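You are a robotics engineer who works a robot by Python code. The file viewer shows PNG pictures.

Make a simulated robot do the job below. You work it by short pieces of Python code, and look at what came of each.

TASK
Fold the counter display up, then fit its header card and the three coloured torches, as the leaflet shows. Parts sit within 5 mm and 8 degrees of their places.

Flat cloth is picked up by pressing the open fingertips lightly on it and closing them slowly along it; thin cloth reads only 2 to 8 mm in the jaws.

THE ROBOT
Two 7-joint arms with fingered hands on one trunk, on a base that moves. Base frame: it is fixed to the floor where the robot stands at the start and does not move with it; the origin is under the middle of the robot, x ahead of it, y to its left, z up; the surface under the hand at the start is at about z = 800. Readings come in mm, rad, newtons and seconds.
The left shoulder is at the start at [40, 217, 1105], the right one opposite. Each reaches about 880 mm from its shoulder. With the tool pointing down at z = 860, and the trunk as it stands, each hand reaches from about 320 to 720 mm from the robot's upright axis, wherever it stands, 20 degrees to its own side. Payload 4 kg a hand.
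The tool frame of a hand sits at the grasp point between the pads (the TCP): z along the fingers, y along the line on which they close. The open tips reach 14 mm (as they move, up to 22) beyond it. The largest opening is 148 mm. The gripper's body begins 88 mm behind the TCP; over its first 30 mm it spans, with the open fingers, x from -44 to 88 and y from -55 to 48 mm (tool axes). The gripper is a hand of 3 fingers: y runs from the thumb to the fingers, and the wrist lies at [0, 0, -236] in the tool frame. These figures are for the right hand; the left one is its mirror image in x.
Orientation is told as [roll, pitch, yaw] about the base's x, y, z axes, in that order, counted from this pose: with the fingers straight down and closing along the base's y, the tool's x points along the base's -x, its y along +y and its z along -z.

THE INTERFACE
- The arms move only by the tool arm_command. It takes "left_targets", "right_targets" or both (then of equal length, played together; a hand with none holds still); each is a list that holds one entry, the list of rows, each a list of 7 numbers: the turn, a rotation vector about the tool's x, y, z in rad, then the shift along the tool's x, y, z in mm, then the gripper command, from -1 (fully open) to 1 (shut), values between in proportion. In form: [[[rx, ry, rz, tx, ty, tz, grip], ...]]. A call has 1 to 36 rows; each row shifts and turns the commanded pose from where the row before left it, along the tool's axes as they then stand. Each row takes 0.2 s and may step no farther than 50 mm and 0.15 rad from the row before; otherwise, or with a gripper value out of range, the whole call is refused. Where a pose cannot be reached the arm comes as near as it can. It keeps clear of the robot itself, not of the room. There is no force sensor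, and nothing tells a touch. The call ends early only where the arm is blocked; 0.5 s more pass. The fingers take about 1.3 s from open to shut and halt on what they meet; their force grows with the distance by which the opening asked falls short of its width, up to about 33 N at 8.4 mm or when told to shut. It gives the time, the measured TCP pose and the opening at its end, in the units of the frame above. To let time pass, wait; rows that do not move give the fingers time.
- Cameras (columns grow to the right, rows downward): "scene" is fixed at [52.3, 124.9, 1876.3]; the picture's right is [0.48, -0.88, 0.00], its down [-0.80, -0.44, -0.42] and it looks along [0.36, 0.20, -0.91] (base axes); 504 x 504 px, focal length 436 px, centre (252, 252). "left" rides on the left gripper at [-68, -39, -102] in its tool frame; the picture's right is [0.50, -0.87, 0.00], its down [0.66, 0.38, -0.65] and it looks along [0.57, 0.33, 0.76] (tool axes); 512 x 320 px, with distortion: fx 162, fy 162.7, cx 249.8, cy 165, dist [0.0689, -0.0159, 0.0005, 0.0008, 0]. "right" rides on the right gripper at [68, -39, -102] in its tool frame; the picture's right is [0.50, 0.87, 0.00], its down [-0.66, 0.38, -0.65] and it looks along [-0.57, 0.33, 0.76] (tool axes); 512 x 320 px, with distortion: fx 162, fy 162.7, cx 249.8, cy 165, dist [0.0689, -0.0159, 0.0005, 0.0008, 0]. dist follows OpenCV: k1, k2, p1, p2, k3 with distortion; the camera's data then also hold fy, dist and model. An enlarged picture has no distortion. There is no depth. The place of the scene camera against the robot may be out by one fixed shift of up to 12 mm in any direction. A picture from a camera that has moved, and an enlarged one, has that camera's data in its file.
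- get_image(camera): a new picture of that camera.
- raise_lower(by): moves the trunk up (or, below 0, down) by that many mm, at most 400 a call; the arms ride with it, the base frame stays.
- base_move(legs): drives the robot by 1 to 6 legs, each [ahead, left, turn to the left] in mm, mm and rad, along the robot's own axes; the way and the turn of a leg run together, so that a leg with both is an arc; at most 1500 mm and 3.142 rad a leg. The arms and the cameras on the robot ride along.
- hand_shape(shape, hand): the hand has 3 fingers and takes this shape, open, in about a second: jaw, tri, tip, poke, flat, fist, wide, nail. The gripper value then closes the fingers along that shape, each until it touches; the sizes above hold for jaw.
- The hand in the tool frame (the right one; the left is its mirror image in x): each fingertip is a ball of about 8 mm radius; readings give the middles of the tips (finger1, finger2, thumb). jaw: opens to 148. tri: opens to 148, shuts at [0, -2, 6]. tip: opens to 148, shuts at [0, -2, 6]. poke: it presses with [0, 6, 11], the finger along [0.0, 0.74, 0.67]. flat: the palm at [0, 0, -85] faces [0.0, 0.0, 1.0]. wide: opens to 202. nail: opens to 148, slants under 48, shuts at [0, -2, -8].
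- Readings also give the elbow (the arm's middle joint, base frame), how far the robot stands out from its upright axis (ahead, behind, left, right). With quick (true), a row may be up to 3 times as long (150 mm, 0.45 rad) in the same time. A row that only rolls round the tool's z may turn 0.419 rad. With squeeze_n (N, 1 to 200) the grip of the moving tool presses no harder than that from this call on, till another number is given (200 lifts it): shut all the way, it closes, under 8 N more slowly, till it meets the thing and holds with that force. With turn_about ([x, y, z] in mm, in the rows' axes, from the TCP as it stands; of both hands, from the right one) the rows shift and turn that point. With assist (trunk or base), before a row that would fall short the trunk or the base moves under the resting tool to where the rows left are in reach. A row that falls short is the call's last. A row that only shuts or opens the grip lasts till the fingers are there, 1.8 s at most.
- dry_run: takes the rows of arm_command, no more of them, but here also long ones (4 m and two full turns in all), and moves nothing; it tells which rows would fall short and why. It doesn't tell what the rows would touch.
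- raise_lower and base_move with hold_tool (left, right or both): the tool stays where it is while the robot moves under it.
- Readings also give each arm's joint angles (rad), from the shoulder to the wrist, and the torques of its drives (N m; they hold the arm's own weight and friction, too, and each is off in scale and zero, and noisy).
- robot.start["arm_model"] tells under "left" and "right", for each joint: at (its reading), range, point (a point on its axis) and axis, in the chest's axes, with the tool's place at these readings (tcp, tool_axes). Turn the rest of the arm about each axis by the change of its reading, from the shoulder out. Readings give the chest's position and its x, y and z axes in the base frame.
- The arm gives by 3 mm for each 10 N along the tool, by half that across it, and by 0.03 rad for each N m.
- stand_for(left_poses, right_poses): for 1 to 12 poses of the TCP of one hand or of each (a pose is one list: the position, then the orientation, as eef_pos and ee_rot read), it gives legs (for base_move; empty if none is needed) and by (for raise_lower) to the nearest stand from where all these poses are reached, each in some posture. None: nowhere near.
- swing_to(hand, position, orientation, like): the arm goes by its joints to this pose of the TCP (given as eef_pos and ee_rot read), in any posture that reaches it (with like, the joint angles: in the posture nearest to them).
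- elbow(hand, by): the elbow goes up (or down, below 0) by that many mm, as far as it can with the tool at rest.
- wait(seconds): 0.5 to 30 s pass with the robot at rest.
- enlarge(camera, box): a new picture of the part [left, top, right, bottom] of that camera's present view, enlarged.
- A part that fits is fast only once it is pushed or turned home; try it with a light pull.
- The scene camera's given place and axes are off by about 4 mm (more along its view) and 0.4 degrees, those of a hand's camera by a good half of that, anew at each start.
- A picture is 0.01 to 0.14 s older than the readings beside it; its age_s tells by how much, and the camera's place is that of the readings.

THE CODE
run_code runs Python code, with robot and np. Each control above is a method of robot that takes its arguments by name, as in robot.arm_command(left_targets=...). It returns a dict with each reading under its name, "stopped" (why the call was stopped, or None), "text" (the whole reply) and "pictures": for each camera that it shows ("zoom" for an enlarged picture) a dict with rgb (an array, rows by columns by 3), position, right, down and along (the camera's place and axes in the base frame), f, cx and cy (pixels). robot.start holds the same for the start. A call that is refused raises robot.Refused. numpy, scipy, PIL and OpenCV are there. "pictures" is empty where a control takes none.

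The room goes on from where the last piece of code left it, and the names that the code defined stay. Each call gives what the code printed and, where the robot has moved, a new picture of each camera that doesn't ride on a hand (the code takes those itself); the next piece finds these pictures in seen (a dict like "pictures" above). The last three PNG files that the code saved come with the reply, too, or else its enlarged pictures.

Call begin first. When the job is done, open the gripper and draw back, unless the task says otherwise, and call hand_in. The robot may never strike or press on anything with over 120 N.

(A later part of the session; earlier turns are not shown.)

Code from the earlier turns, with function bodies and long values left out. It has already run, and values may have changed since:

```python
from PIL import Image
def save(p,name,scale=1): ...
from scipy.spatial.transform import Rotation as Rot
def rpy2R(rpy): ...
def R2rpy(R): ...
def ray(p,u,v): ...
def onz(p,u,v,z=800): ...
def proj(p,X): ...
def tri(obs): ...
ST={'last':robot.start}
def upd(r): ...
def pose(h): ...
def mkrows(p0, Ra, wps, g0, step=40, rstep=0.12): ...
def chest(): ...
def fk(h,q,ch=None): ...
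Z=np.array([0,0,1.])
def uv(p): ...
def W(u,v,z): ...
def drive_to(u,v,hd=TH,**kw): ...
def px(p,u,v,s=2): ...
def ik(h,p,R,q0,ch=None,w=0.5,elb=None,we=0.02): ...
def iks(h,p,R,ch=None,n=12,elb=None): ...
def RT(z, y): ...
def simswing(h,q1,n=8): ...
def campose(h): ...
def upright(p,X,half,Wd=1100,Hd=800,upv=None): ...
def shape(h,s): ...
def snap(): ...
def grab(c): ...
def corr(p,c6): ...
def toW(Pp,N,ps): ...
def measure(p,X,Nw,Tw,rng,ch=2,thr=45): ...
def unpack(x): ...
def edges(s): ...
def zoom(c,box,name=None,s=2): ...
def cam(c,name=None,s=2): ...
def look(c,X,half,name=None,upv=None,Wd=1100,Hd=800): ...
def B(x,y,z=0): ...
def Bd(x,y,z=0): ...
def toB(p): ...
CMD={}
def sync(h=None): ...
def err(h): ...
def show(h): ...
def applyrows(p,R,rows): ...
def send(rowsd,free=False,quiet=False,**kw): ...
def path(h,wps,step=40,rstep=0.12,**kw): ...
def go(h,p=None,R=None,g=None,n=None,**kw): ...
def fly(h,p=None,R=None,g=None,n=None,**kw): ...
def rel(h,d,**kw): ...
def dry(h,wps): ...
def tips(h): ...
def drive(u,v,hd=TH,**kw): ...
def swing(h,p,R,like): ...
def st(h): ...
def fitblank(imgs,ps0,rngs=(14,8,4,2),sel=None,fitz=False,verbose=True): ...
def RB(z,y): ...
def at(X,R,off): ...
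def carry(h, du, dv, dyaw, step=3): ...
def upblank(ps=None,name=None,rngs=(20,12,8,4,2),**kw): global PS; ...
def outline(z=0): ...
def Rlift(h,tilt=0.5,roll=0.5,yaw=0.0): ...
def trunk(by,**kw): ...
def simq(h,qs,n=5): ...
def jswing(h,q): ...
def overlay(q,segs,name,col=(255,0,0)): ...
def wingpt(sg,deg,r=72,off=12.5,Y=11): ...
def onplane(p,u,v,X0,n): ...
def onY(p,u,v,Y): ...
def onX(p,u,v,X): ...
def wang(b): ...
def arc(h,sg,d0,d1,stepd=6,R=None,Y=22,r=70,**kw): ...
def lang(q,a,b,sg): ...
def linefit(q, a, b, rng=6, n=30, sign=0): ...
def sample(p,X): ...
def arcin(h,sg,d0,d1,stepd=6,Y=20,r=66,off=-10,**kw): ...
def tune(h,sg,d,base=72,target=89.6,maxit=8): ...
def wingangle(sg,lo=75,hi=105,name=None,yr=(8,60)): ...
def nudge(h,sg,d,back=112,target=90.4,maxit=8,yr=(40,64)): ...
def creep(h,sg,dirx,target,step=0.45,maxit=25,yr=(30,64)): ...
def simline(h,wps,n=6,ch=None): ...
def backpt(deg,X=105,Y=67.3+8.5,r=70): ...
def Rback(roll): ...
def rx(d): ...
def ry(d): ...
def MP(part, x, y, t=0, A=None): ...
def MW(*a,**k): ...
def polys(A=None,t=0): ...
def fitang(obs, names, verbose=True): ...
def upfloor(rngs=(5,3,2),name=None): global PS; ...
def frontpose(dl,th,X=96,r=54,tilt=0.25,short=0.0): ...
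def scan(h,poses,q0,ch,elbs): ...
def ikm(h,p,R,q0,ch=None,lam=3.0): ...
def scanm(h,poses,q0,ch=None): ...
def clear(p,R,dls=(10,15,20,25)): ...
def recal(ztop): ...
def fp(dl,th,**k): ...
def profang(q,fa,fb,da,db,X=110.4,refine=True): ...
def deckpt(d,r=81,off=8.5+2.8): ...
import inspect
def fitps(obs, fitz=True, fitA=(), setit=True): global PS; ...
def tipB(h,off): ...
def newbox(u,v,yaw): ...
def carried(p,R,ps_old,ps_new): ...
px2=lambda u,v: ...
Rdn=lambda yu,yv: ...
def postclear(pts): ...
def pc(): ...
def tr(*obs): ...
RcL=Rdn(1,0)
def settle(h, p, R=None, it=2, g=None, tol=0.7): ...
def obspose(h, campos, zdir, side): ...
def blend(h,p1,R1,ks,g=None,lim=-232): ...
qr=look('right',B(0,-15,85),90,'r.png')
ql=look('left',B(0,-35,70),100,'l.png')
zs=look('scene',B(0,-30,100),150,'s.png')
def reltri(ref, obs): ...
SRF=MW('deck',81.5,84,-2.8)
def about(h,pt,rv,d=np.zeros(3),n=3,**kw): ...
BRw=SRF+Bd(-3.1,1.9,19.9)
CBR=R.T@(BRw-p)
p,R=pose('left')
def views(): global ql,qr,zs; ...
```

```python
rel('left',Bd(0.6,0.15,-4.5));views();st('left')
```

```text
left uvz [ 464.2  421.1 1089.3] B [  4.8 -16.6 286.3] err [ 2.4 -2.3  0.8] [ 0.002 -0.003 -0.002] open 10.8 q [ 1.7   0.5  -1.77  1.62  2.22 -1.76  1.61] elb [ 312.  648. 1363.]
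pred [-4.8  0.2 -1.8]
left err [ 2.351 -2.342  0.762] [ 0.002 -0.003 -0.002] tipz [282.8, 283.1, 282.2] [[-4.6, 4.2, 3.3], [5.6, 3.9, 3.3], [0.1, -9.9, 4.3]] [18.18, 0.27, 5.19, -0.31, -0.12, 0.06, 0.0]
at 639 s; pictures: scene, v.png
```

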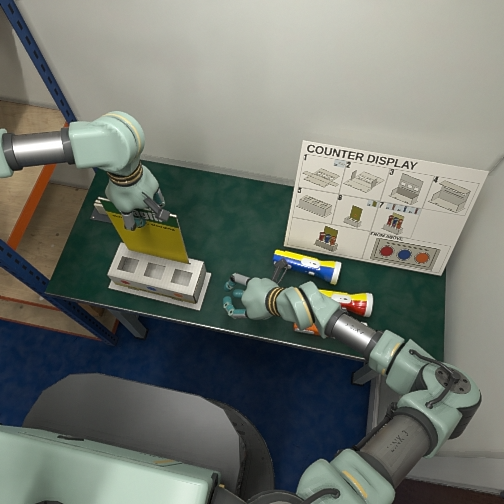

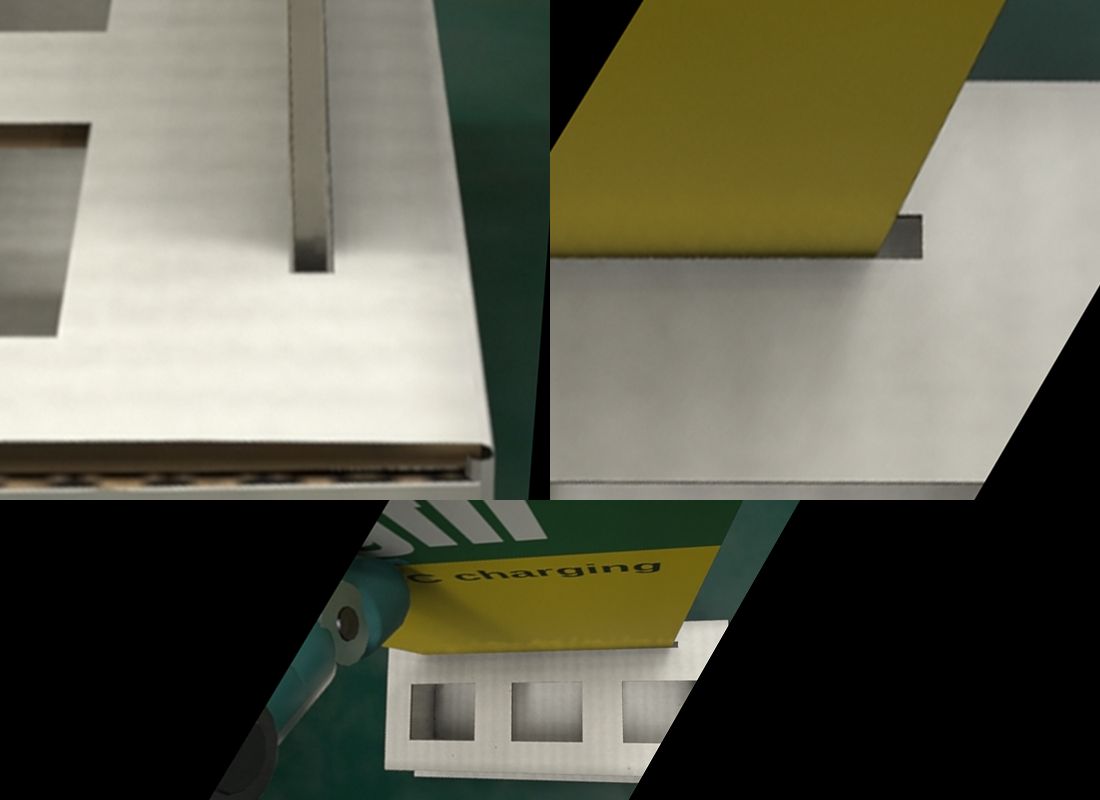

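```python
def views():
    global qr,ql,zs
    qr=look('right',B(80,-15,72),22,Wd=550,Hd=400)
    ql=look('left',B(72,-15,70),18,Wd=550,Hd=400,upv=Bd(0,1,0))
    ql2=look('left',B(-76,-15,70),22,Wd=550,Hd=400,upv=Bd(0,1,0))
    zs=look('scene',B(-70,-15,70),40,Wd=550,Hd=400)
    Image.fromarray(np.vstack([np.hstack([qr['rgb'],ql['rgb']]),np.hstack([ql2['rgb'],zs['rgb']])])).save('v.png')
    p,R=pose('left');print('pred',np.round(toB(p+R@CBR)-toB(SRF),1))
rel('left',Bd(2.8,0,-1.0));views()
```

```text
left uvz [ 463.   417.6 1087.4] B [  8.3 -17.7 284.4] err [ 1.2 -3.  -0.1] [ 0.002 -0.003 -0.002] open 10.8 q [ 1.7   0.49 -1.77  1.62  2.22 -1.76  1.61] elb [ 314.  641. 1364.]
pred [-1.3 -0.9 -3.7]
at 639 s; pictures: scene, v.png
```

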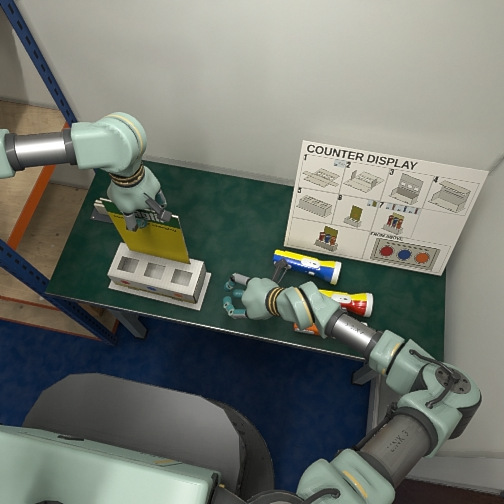

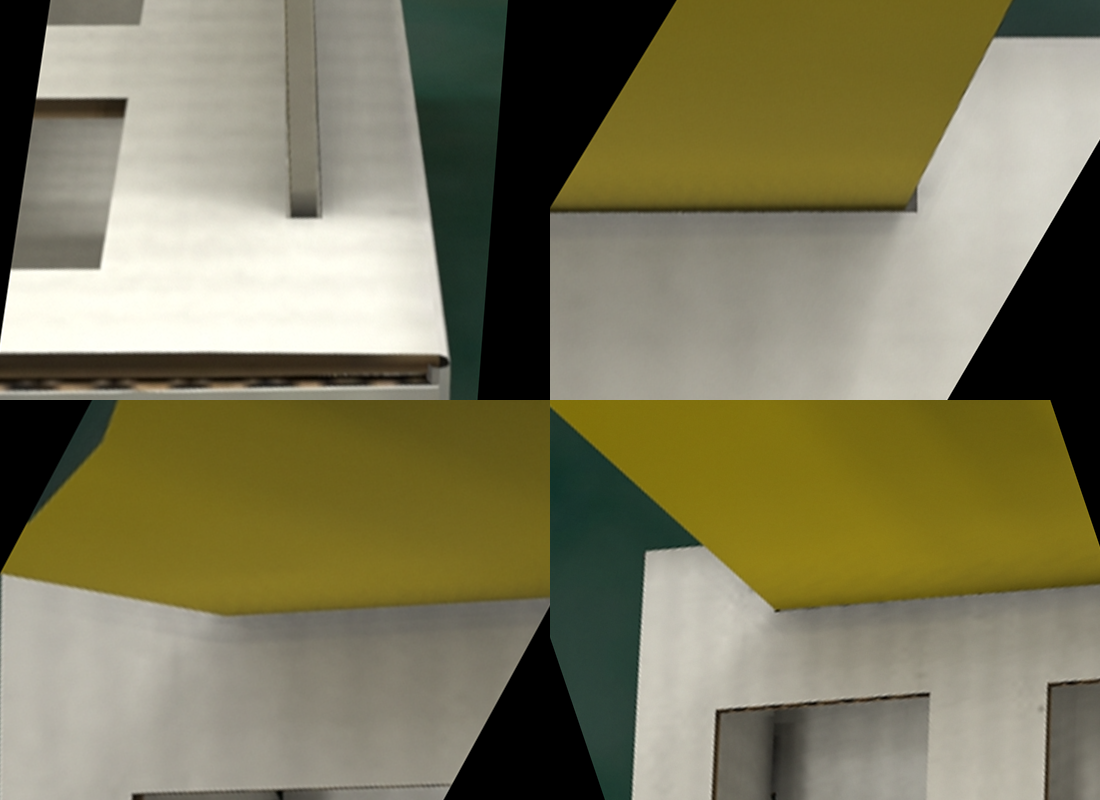

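```python
about('left',SRF,Bd(0,1,0)*-0.018,Bd(0,0.4,-1.0),n=4);views();st('left')
```

```text
left uvz [ 464.8  421.3 1085.8] B [  4.5 -16.  282.8] err [ 2.5 -3.2  0.7] [ 0.004  0.    -0.003] open 10.8 q [ 1.69  0.51 -1.76  1.62  2.22 -1.75  1.59] elb [ 310.  649. 1358.]
pred [-1.6  0.1 -4.1]
left err [ 2.499 -3.153  0.668] [ 0.004  0.    -0.003] tipz [279.3, 279.5, 278.7] [[-4.6, 4.2, 3.3], [5.6, 3.9, 3.3], [0.1, -9.9, 4.3]] [18.13, 0.39, 5.57, -0.12, -0.1, 0.06, -0.02]
at 640 s; pictures: scene, v.png
```

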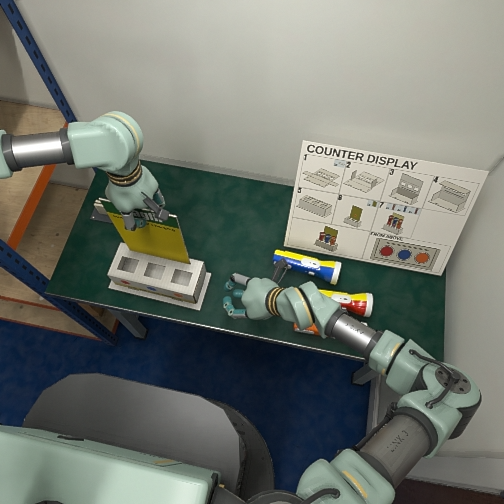

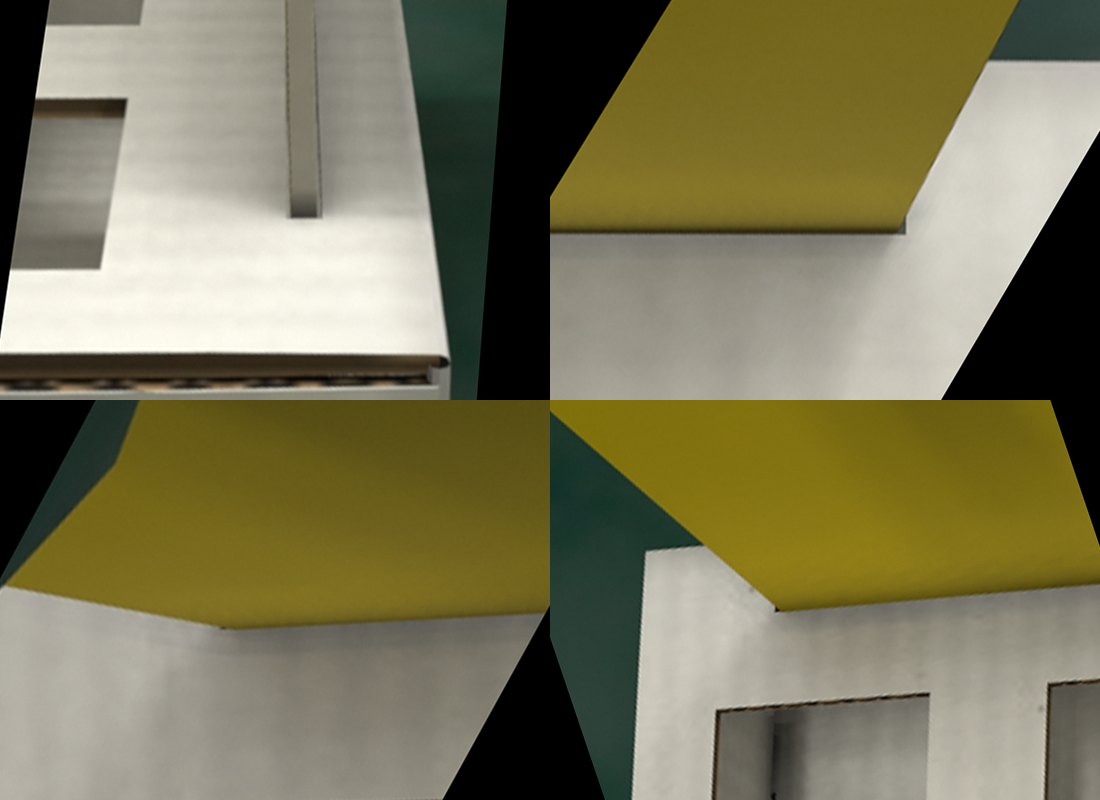

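```python
about('left',B(0,-14.6,68),Bd(0,1,0)*-0.015,Bd(0,0,-7),n=4);st('left')
p,R=pose('left');print('pred',np.round(toB(p+R@CBR)-toB(SRF),1))
e,_=err('left')
if e[2]<2.2:
    rel('left',Bd(0,0,-20),n=5) if 'n' in inspect.signature(rel).parameters else go('left',CMD['left'][0]-Z*20,None,None,5)
    st('left')
views()
```

```text
left uvz [ 464.1  425.3 1078.4] B [  0.6 -16.9 275.4] err [ 1.7 -2.4  0.3] [ 0.004 -0.002 -0.003] open 10.8 q [ 1.67  0.52 -1.75  1.63  2.2  -1.73  1.57] elb [ 308.  656. 1354.]
left err [ 1.669 -2.397  0.271] [ 0.004 -0.002 -0.003] tipz [272.0, 272.0, 271.3] [[-4.6, 4.2, 3.3], [5.6, 3.9, 3.3], [0.1, -9.9, 4.3]] [18.18, 0.52, 5.41, 0.12, -0.09, 0.09, -0.04]
pred [ -2.2  -0.3 -10.4]
left uvz [ 465.2  425.1 1057.6] B [  0.7 -15.8 254.6] err [ 2.8 -2.6 -0.5] [ 0.003 -0.002 -0.003] open 10.8 q [ 1.63  0.52 -1.76  1.63  2.15 -1.7   1.56] elb [ 308.  660. 1340.]
left err [ 2.752 -2.617 -0.529] [ 0.003 -0.002 -0.003] tipz [251.2, 251.2, 250.5] [[-4.6, 4.2, 3.3], [5.6, 3.9, 3.3], [0.1, -9.9, 4.3]] [18.13, 0.66, 5.23, 0.45, -0.12, 0.11, -0.07]
pred [ -1.8   0.7 -31.1]
at 643 s; pictures: scene, v.png
```

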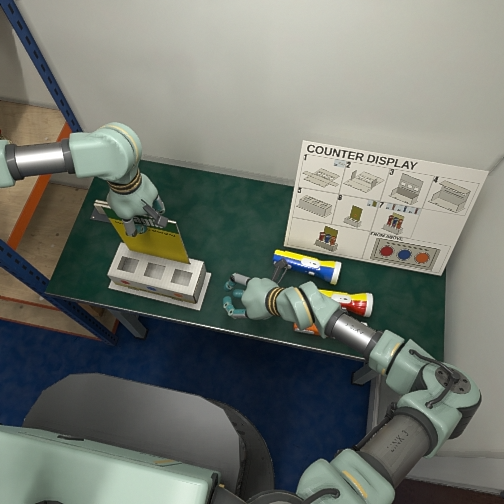

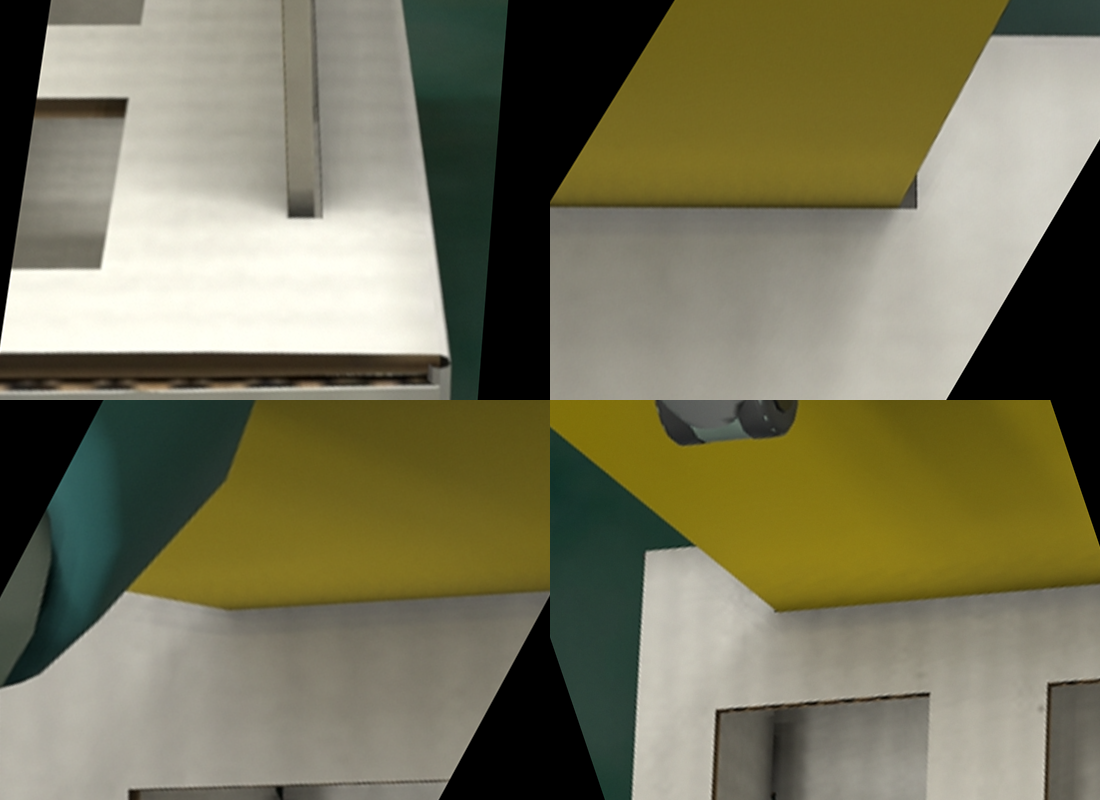

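```python
go('left',CMD['left'][0]+Bd(0.5,0.5,-33),None,None,8);st('left')
p,R=pose('left');print('pred',np.round(toB(p+R@CBR)-toB(SRF),1))
qr=look('right',B(80,-15,150),120,'r.png')
overlay(qr,[(B(80,-14.9,0),B(80,-14.9,260))],'r.png')
```

```text
left uvz [ 466.1  423.7 1023.9] B [  2.1 -14.9 220.9] err [ 3.1 -3.5 -1.2] [ 0.003 -0.002 -0.003] open 10.8 q [ 1.56  0.52 -1.76  1.61  2.07 -1.66  1.54] elb [ 311.  651. 1316.]
left err [ 3.108 -3.493 -1.229] [ 0.003 -0.002 -0.003] tipz [217.5, 217.5, 216.8] [[-4.6, 4.2, 3.3], [5.6, 3.9, 3.3], [0.1, -9.9, 4.3]] [18.01, -0.03, 5.07, 0.5, -0.08, 0.1, 0.04]
pred [ -0.5   1.6 -64.8]
at 645 s; pictures: scene, r.png
```

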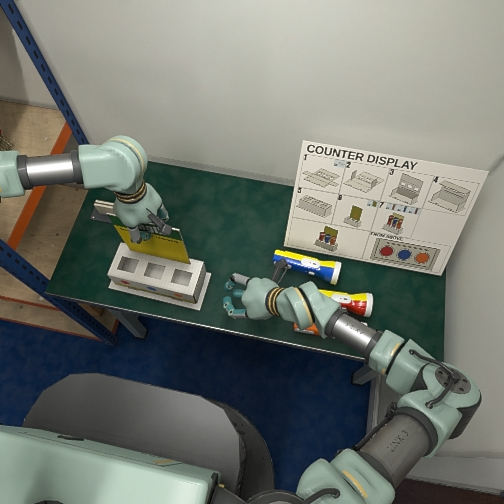

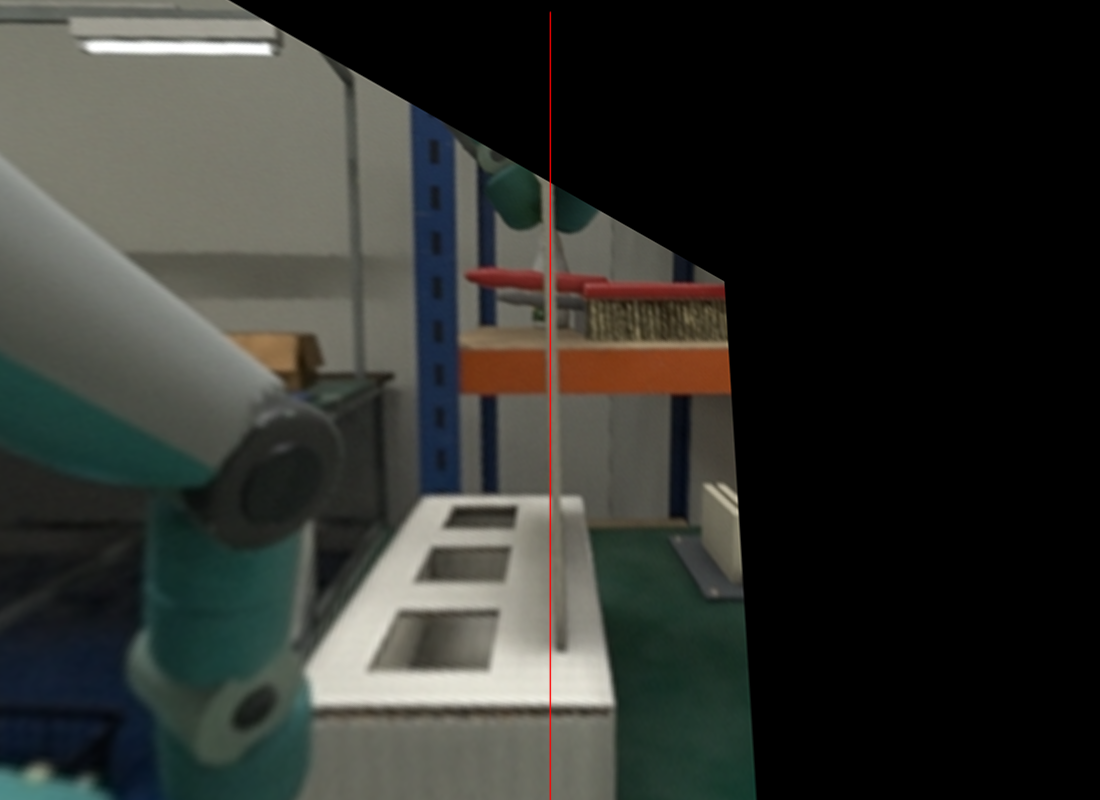

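```python
about('left',B(0,-15,68),Bd(1,0,0)*-0.012,Bd(0,0,-1),n=2,quiet=True)
def slip():
    z_=look('left',pose('left')[0]+pose('left')[1]@np.array([-79.5,-1.5,-41.2]),20,Wd=366,Hd=300,upv=Bd(0,1,0));return z_['rgb']
ims=[]
for i in range(5):
    go('left',CMD['left'][0]-Z*1.8,None,None,2,quiet=True)
    p,R=pose('left');e,_=err('left');print(np.round(toB(p+R@CBR),1),np.round(e,1),ST['last']['left_joint torques'])
    ims.append(slip())
    if e[2]>1.8: break
Image.fromarray(np.hstack(ims)).save('v.png')
```

```text
[ 82.1 -14.8   1. ] [ 3.3 -3.9 -1.9] [18.17, 0.8, 5.35, 0.22, -0.07, 0.09, -0.07]
[ 82.9 -16.5  -0.6] [ 1.6 -4.7 -1.7] [18.37, -0.24, 5.2, 0.35, -0.11, 0.11, -0.01]
[ 81.6 -16.3  -0.1] [ 1.8 -3.4  0.6] [17.9, 0.63, 5.23, 0.08, 0.01, 0.16, -0.05]
[ 81.5 -15.2  -0.8] [ 2.7 -3.3  1.7] [16.49, -1.14, 4.33, 0.26, 0.04, 0.31, 0.02]
[ 80.2 -14.9  -2.2] [ 2.8 -2.2  2.2] [15.33, -1.27, 4.22, 0.35, 0.13, 0.49, -0.02]
at 649 s; pictures: scene, v.png
```

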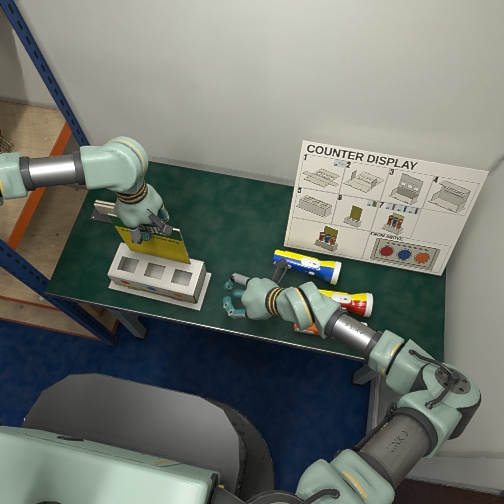

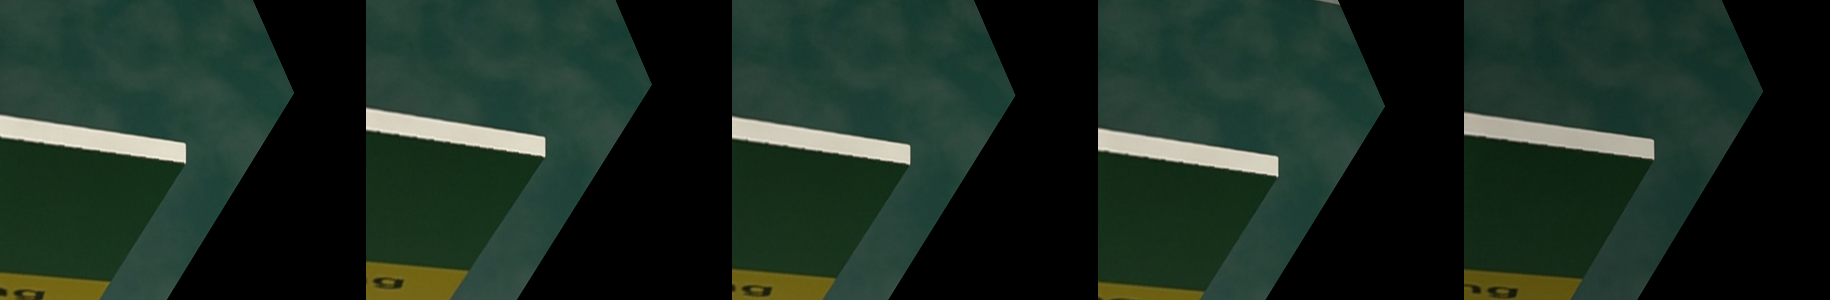

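```python
go('left',CMD['left'][0]+Z*3,None,None,2,quiet=True)
go('left',None,None,0.3,7)
go('left',CMD['left'][0]+Z*80,None,None,6)
sync('left')
qr=look('right',B(80,-15,150),120,'r.png')
ql=look('left',B(0,-30,100),130,'l.png',upv=Bd(0,1,0))
zs=look('scene',B(0,-30,120),170,'s.png')
```

```text
left uvz [ 467.   424.7 1016.6] B [  1.1 -14.  213.6] err [ 2.2 -2.4 -1.6] [ 0.002 -0.004 -0.002] open 51.9 q [ 1.55  0.51 -1.76  1.58  2.07 -1.65  1.53] elb [ 315.  650. 1311.]
left uvz [ 467.3  424.1 1098. ] B [  1.7 -13.7 295. ] err [ 2.5 -3.1 -0.2] [ 0.002 -0.004 -0.002] open 52.3 q [ 1.71  0.52 -1.76  1.61  2.26 -1.76  1.57] elb [ 310.  655. 1366.]
at 654 s; pictures: scene, r.png, l.png, s.png
```

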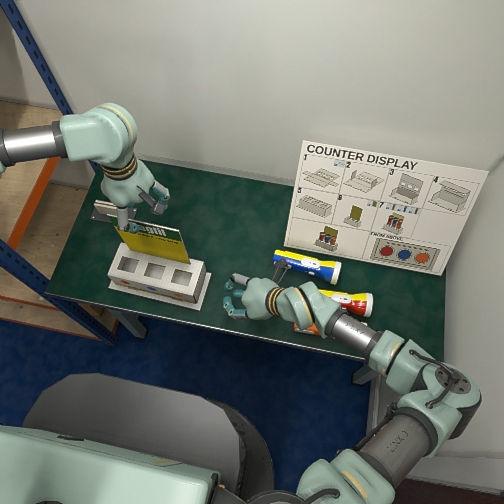

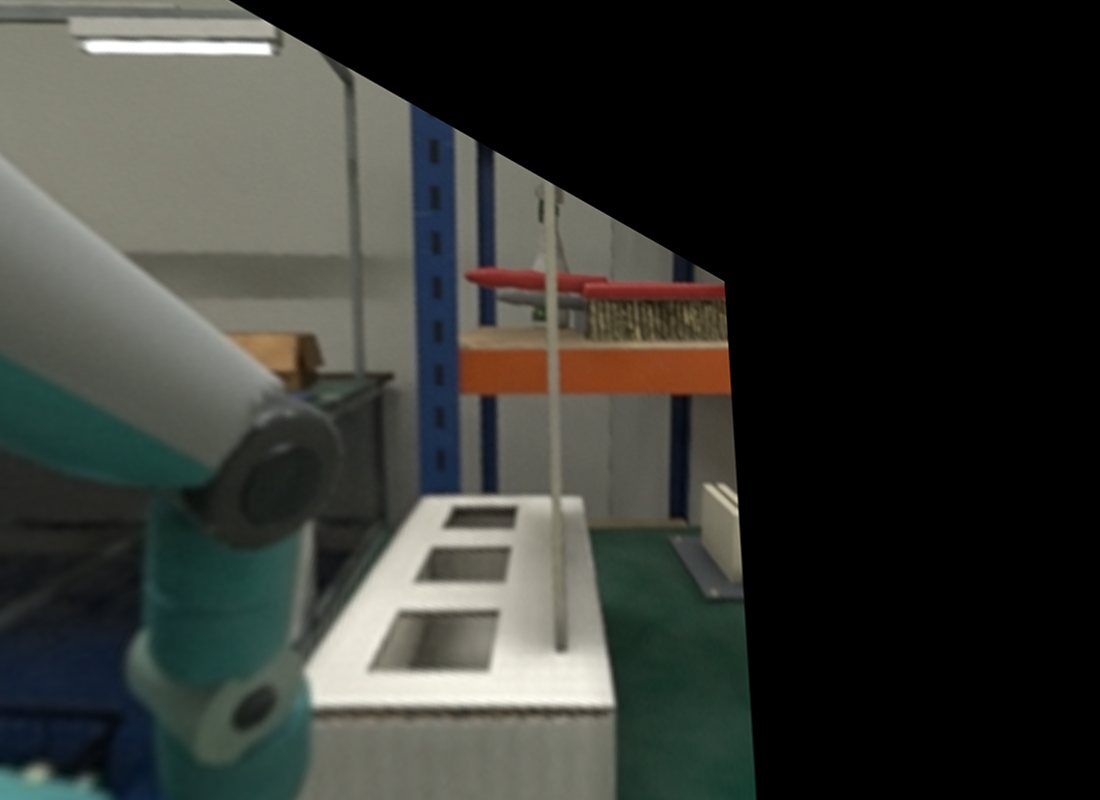

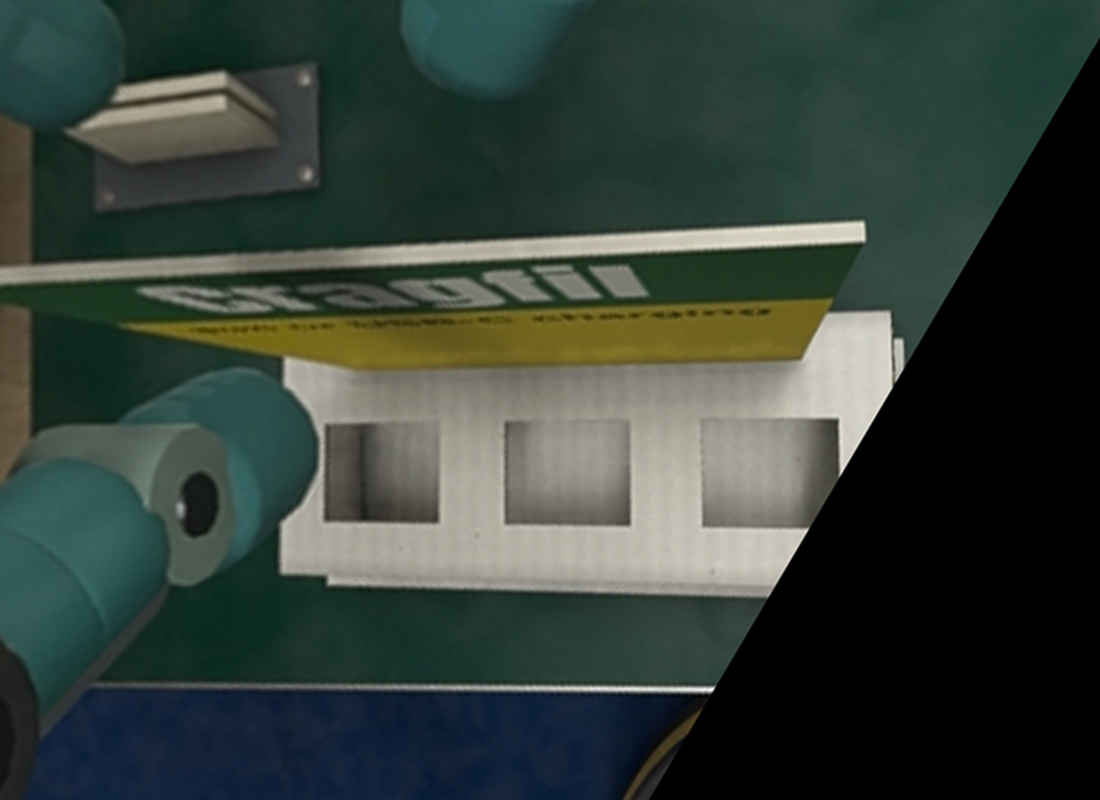

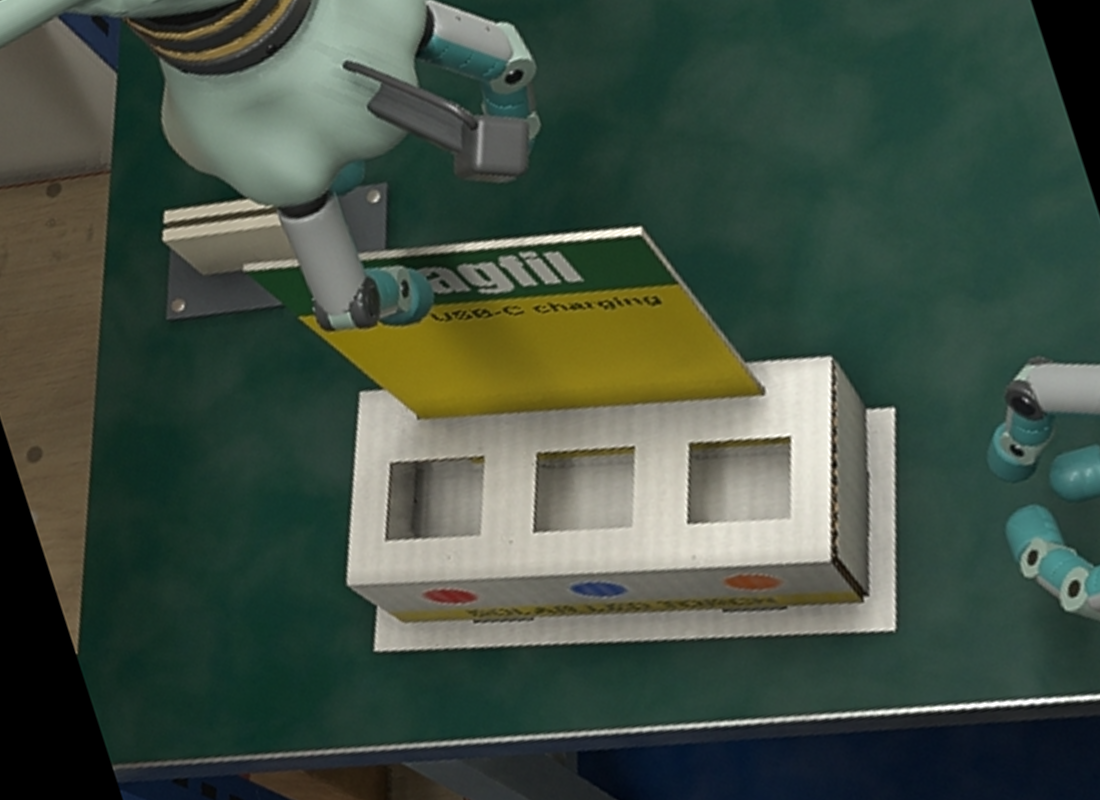

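```python
X_,e_=tr((ql,(865,241)),(zs,(641,236)));print('TRf',np.round(toB(X_),1),e_)
print(np.round(toB(onz(zs,641,236,1061)),1),np.round(toB(onz(zs,245,271,1061)),1))
print('foot',np.round(toB(onz(zs,560,457,803)),1),np.round(toB(onz(zs,740,446,803)),1))
fly('left',W(400,440,1130),RcL,0.3)
sync('right')
po,Ro=obspose('right',W(300,170,1010),W(0.35,-0.25,-0.9),W(1,0,0))
print(np.round(uv(po)));simline('right',[(po,Ro)])
blend('right',po,Ro,(0.5,1.0),0.8)
zs=look('scene',W(470,20,820),130,'s.png')
```

```text
TRf [ 80.4 -18.8 255.8] [0.2, 0.2]
[ 81. -20. 258.] [-78.9 -19.4 258. ]
foot [-35.4 -14.7   0. ] [ 52.4 -15.    0. ]
left uvz [ 399.3  440.8 1129.7] B [-12.1 -82.3 326.7] err [-0.7  0.8 -0.3] [0.002 0.002 0.003] open 52.3 q [ 1.82  0.64 -1.78  1.93  2.28 -1.75  1.8 ] elb [ 282.  693. 1394.]
[262. 137. 891.]
[ 1.54  0.04 -2.56  2.31 -2.85  1.65  0.97] res 1.1 elb [ 347.   66. 1287.]
right uvz [330.1 182.7 898.8] B [ 248.8 -140.4   95.8] err [0.3 2.  1.1] [ 0.003 -0.002  0.003] open 15.1 q [ 1.08  0.7  -1.75  2.2  -2.86  1.38  0.3 ] elb [ 245. -150. 1182.]
  NOTE ['right hand out of reach, approached as far as the arm can: row 1 (row 1: joint 5 at its end (1 is at the shoulder); short by 3.0 mm and 0.017 rad)']
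right uvz [317.9 173.8 897.4] B [ 258.2 -152.1   94.4] err [0. 0. 0.] [0. 0. 0.] open 15.1 q [ 1.46  0.52 -2.26  2.24 -2.88  1.22  0.76] elb [ 300.  -99. 1267.]
Traceback (most recent call last):
  File "code141", line 6, in blend
    fly(h,p0_+(p1-p0_)*k,Ra@Rot.from_rotvec(rv*k).as_matrix(),g)
    ~~~^^^^^^^^^^^^^^^^^^^^^^^^^^^^^^^^^^^^^^^^^^^^^^^^^^^^^^^^^
  File "code26", line 61, in fly
    def fly(h,p=None,R=None,g=None,n=None,**kw): return path(h,[(p,R,g,n)],free=True,**kw)
                                                        ~~~~^^^^^^^^^^^^^^^^^^^^^^^^^^^^^^
  File "code26", line 59, in path
    rows,g=mkrows(*CMD[h],wps,GR[h],step,rstep); return send({h:rows},**kw)
                                                        ~~~~^^^^^^^^^^^^^^^
  File "code26", line 50, in send
    raise RuntimeError('stopped: '+str(r['stopped'])+str(ex))
RuntimeError: stopped: None['right hand out of reach, approached as far as the arm can: row 1 (row 1: joint 5 at its end (1 is at the shoulder); short by 3.0 mm and 0.017 rad)']
at 658 s; pictures: scene
```

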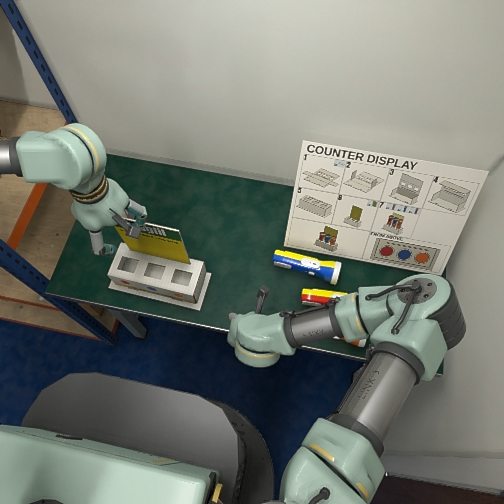

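```python
qa=look('right',W(545,70,825),100,'a.png')
cam('right','r.png')
zs=look('scene',W(545,65,825),70,'s.png')
print(np.round(uv(qa['position'])))
```

```text
[ 366.  149. 1015.]
at 658 s; pictures: a.png, r.png, s.png
```

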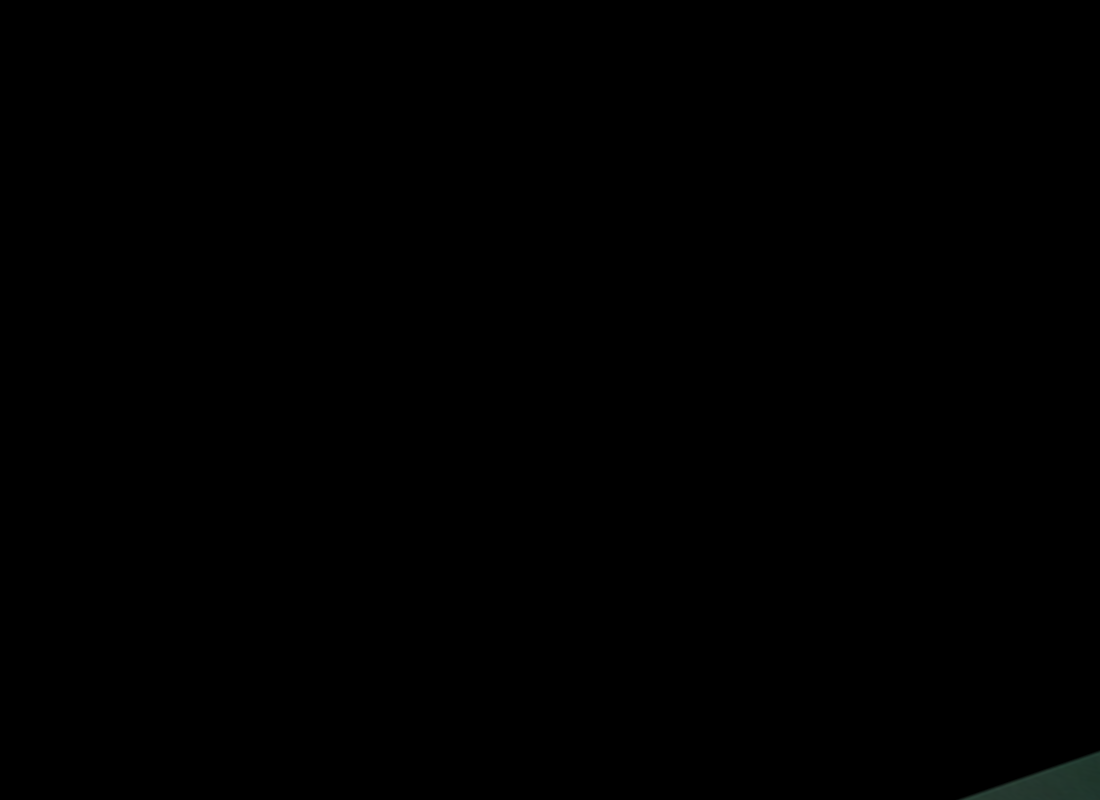

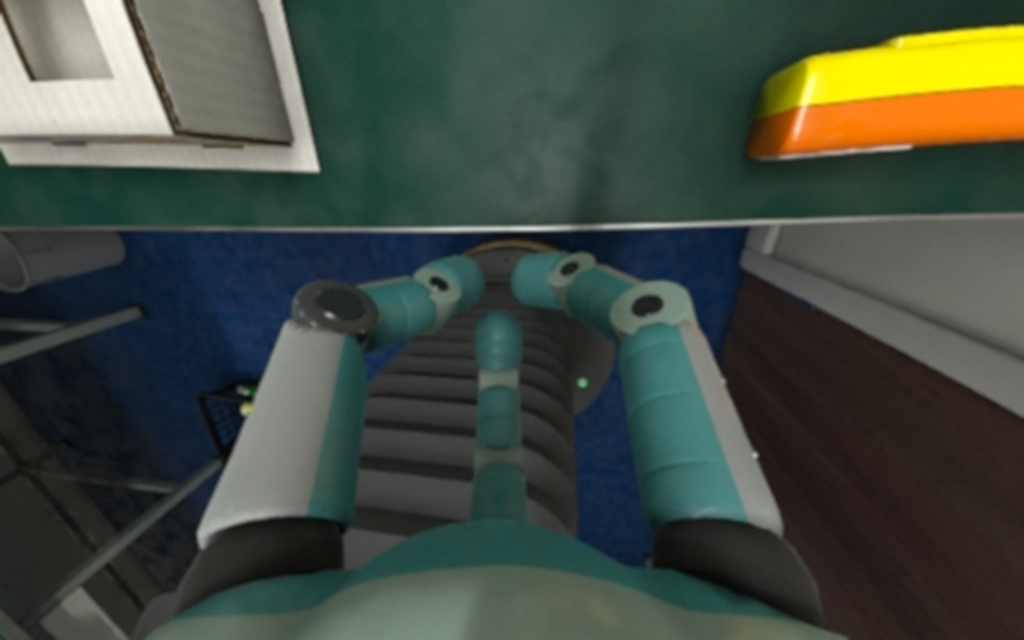

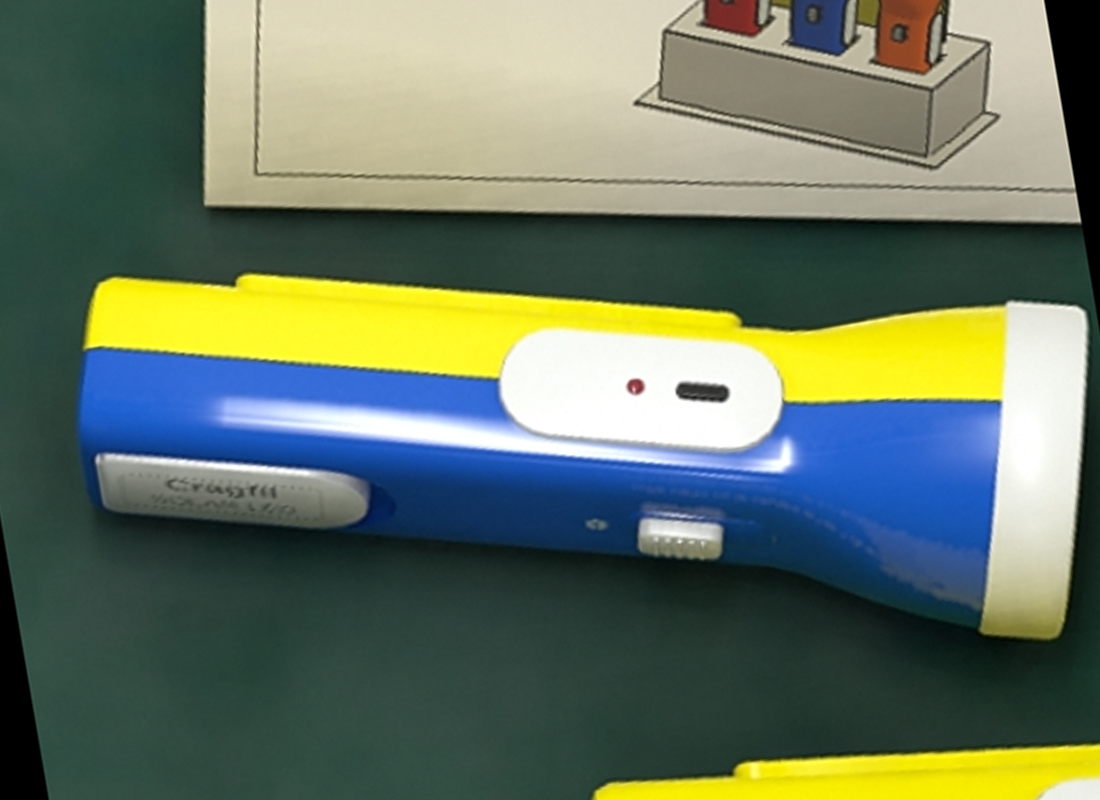

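```python
sync('right')
fly('right',W(380,200,1000),Rdn(0,-1),0.2)
ims=[];FP={}
for g in (0.2,-0.2):
    go('right',None,None,g,3,quiet=True)
    z_=zoom('right',[60,80,270,211]);FP[g]=(z_,pose('right'),ST['last']['right_fingertips']);print(ST['last']['right_fingertips'],ST['last']['right_opening'],z_['rgb'].shape)
    ims.append(np.array(Image.fromarray(z_['rgb']).resize((1024,640),Image.LANCZOS)))
Image.fromarray(np.vstack(ims)).save('v.png')
```

```text
right uvz [381.3 201.4 998.8] B [227.9 -90.  195.8] err [ 1.3  1.4 -1.2] [-0.001 -0.     0.003] open 59.6 q [ 1.84  0.3  -2.23  1.91 -1.8   1.12 -0.38] elb [ 328.  -20. 1394.]
[[32.7, 18.9, 6.1], [-33.5, 19.5, 6.2], [0.7, -38.3, 5.9]] 59.6 (320, 512, 3)
[[45.1, 25.8, 5.8], [-44.4, 26.1, 5.9], [-0.1, -51.7, 5.6]] 87.6 (320, 512, 3)
at 662 s; pictures: scene, v.png
```

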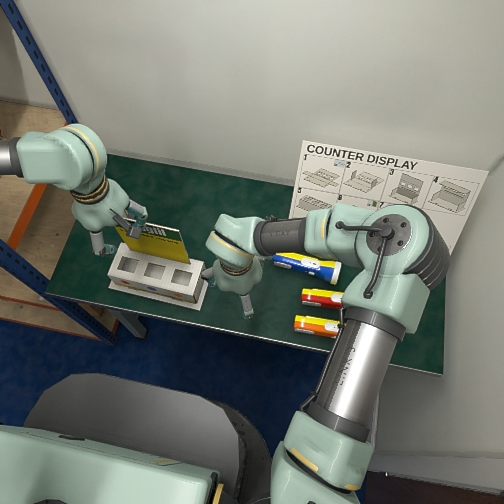

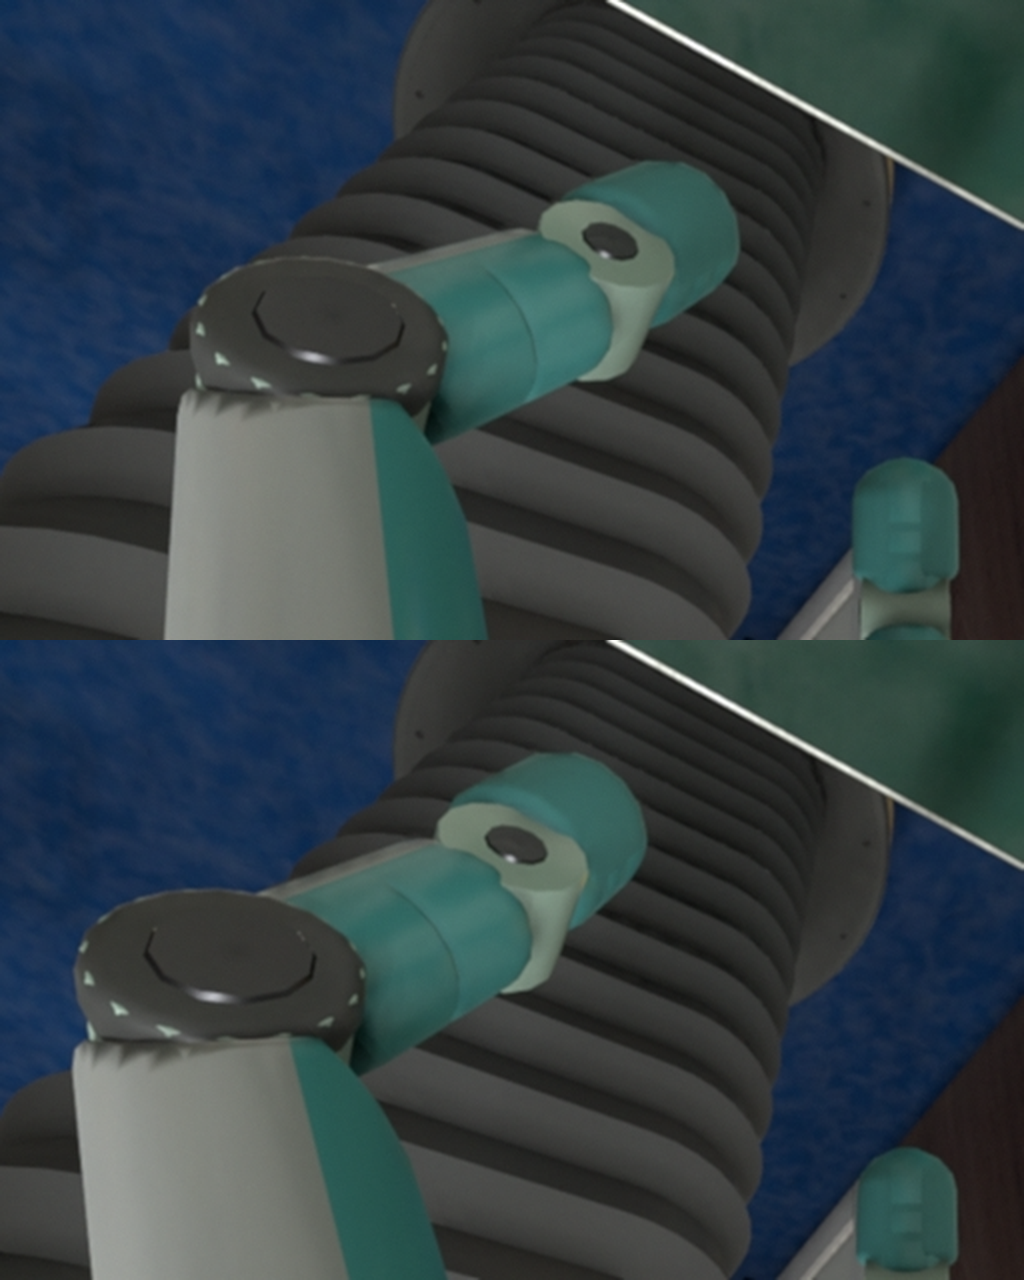

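```python
for g,pts_ in ((0.2,[((328,312),12),((609,240),9),((320,320),9),((447,340),10),((191,320),10),((665,235),0),((740,235),0)]),(-0.2,[((230,950-640),12),((516,843-640),9),((570,830-640),0)])):
    z_,(p,R),ft=FP[g]
    for (u_,v_),xo in pts_:
        X_=onplane(z_,u_/2-.25,v_/2-.25,p+R[:,0]*xo,R[:,0]);print(g,np.round(R.T@(X_-p),1))
fly('right',W(430,170,1000),Rdn(0,-1),0.8)
qa=look('right',W(545,70,825),100,'a.png');print(np.round(uv(qa['position'])))
qb=look('right',W(430,-20,825),110,'b.png')
```

```text
0.2 [ 12.  -62.4 -45.9]
0.2 [  9.  -46.8 -14.5]
0.2 [  9.  -63.6 -44.1]
0.2 [ 10.  -54.3 -41.8]
0.2 [ 10.  -69.8 -50. ]
0.2 [  0.  -41.6   6.3]
0.2 [  0.  -31.2  15.9]
-0.2 [ 12.  -67.5 -49.4]
-0.2 [  9.  -57.4 -15.3]
-0.2 [  0.  -55.7   6.6]
right uvz [431.2 171.6 999.8] B [255.5 -38.9 196.8] err [ 1.2  1.6 -0.2] [-0.001  0.002  0.003] open 31.5 q [ 1.83  0.36 -2.24  1.74 -1.71  1.14 -0.63] elb [ 323.  -39. 1389.]
[ 501.  209. 1105.]
at 664 s; pictures: scene, a.png, b.png
```

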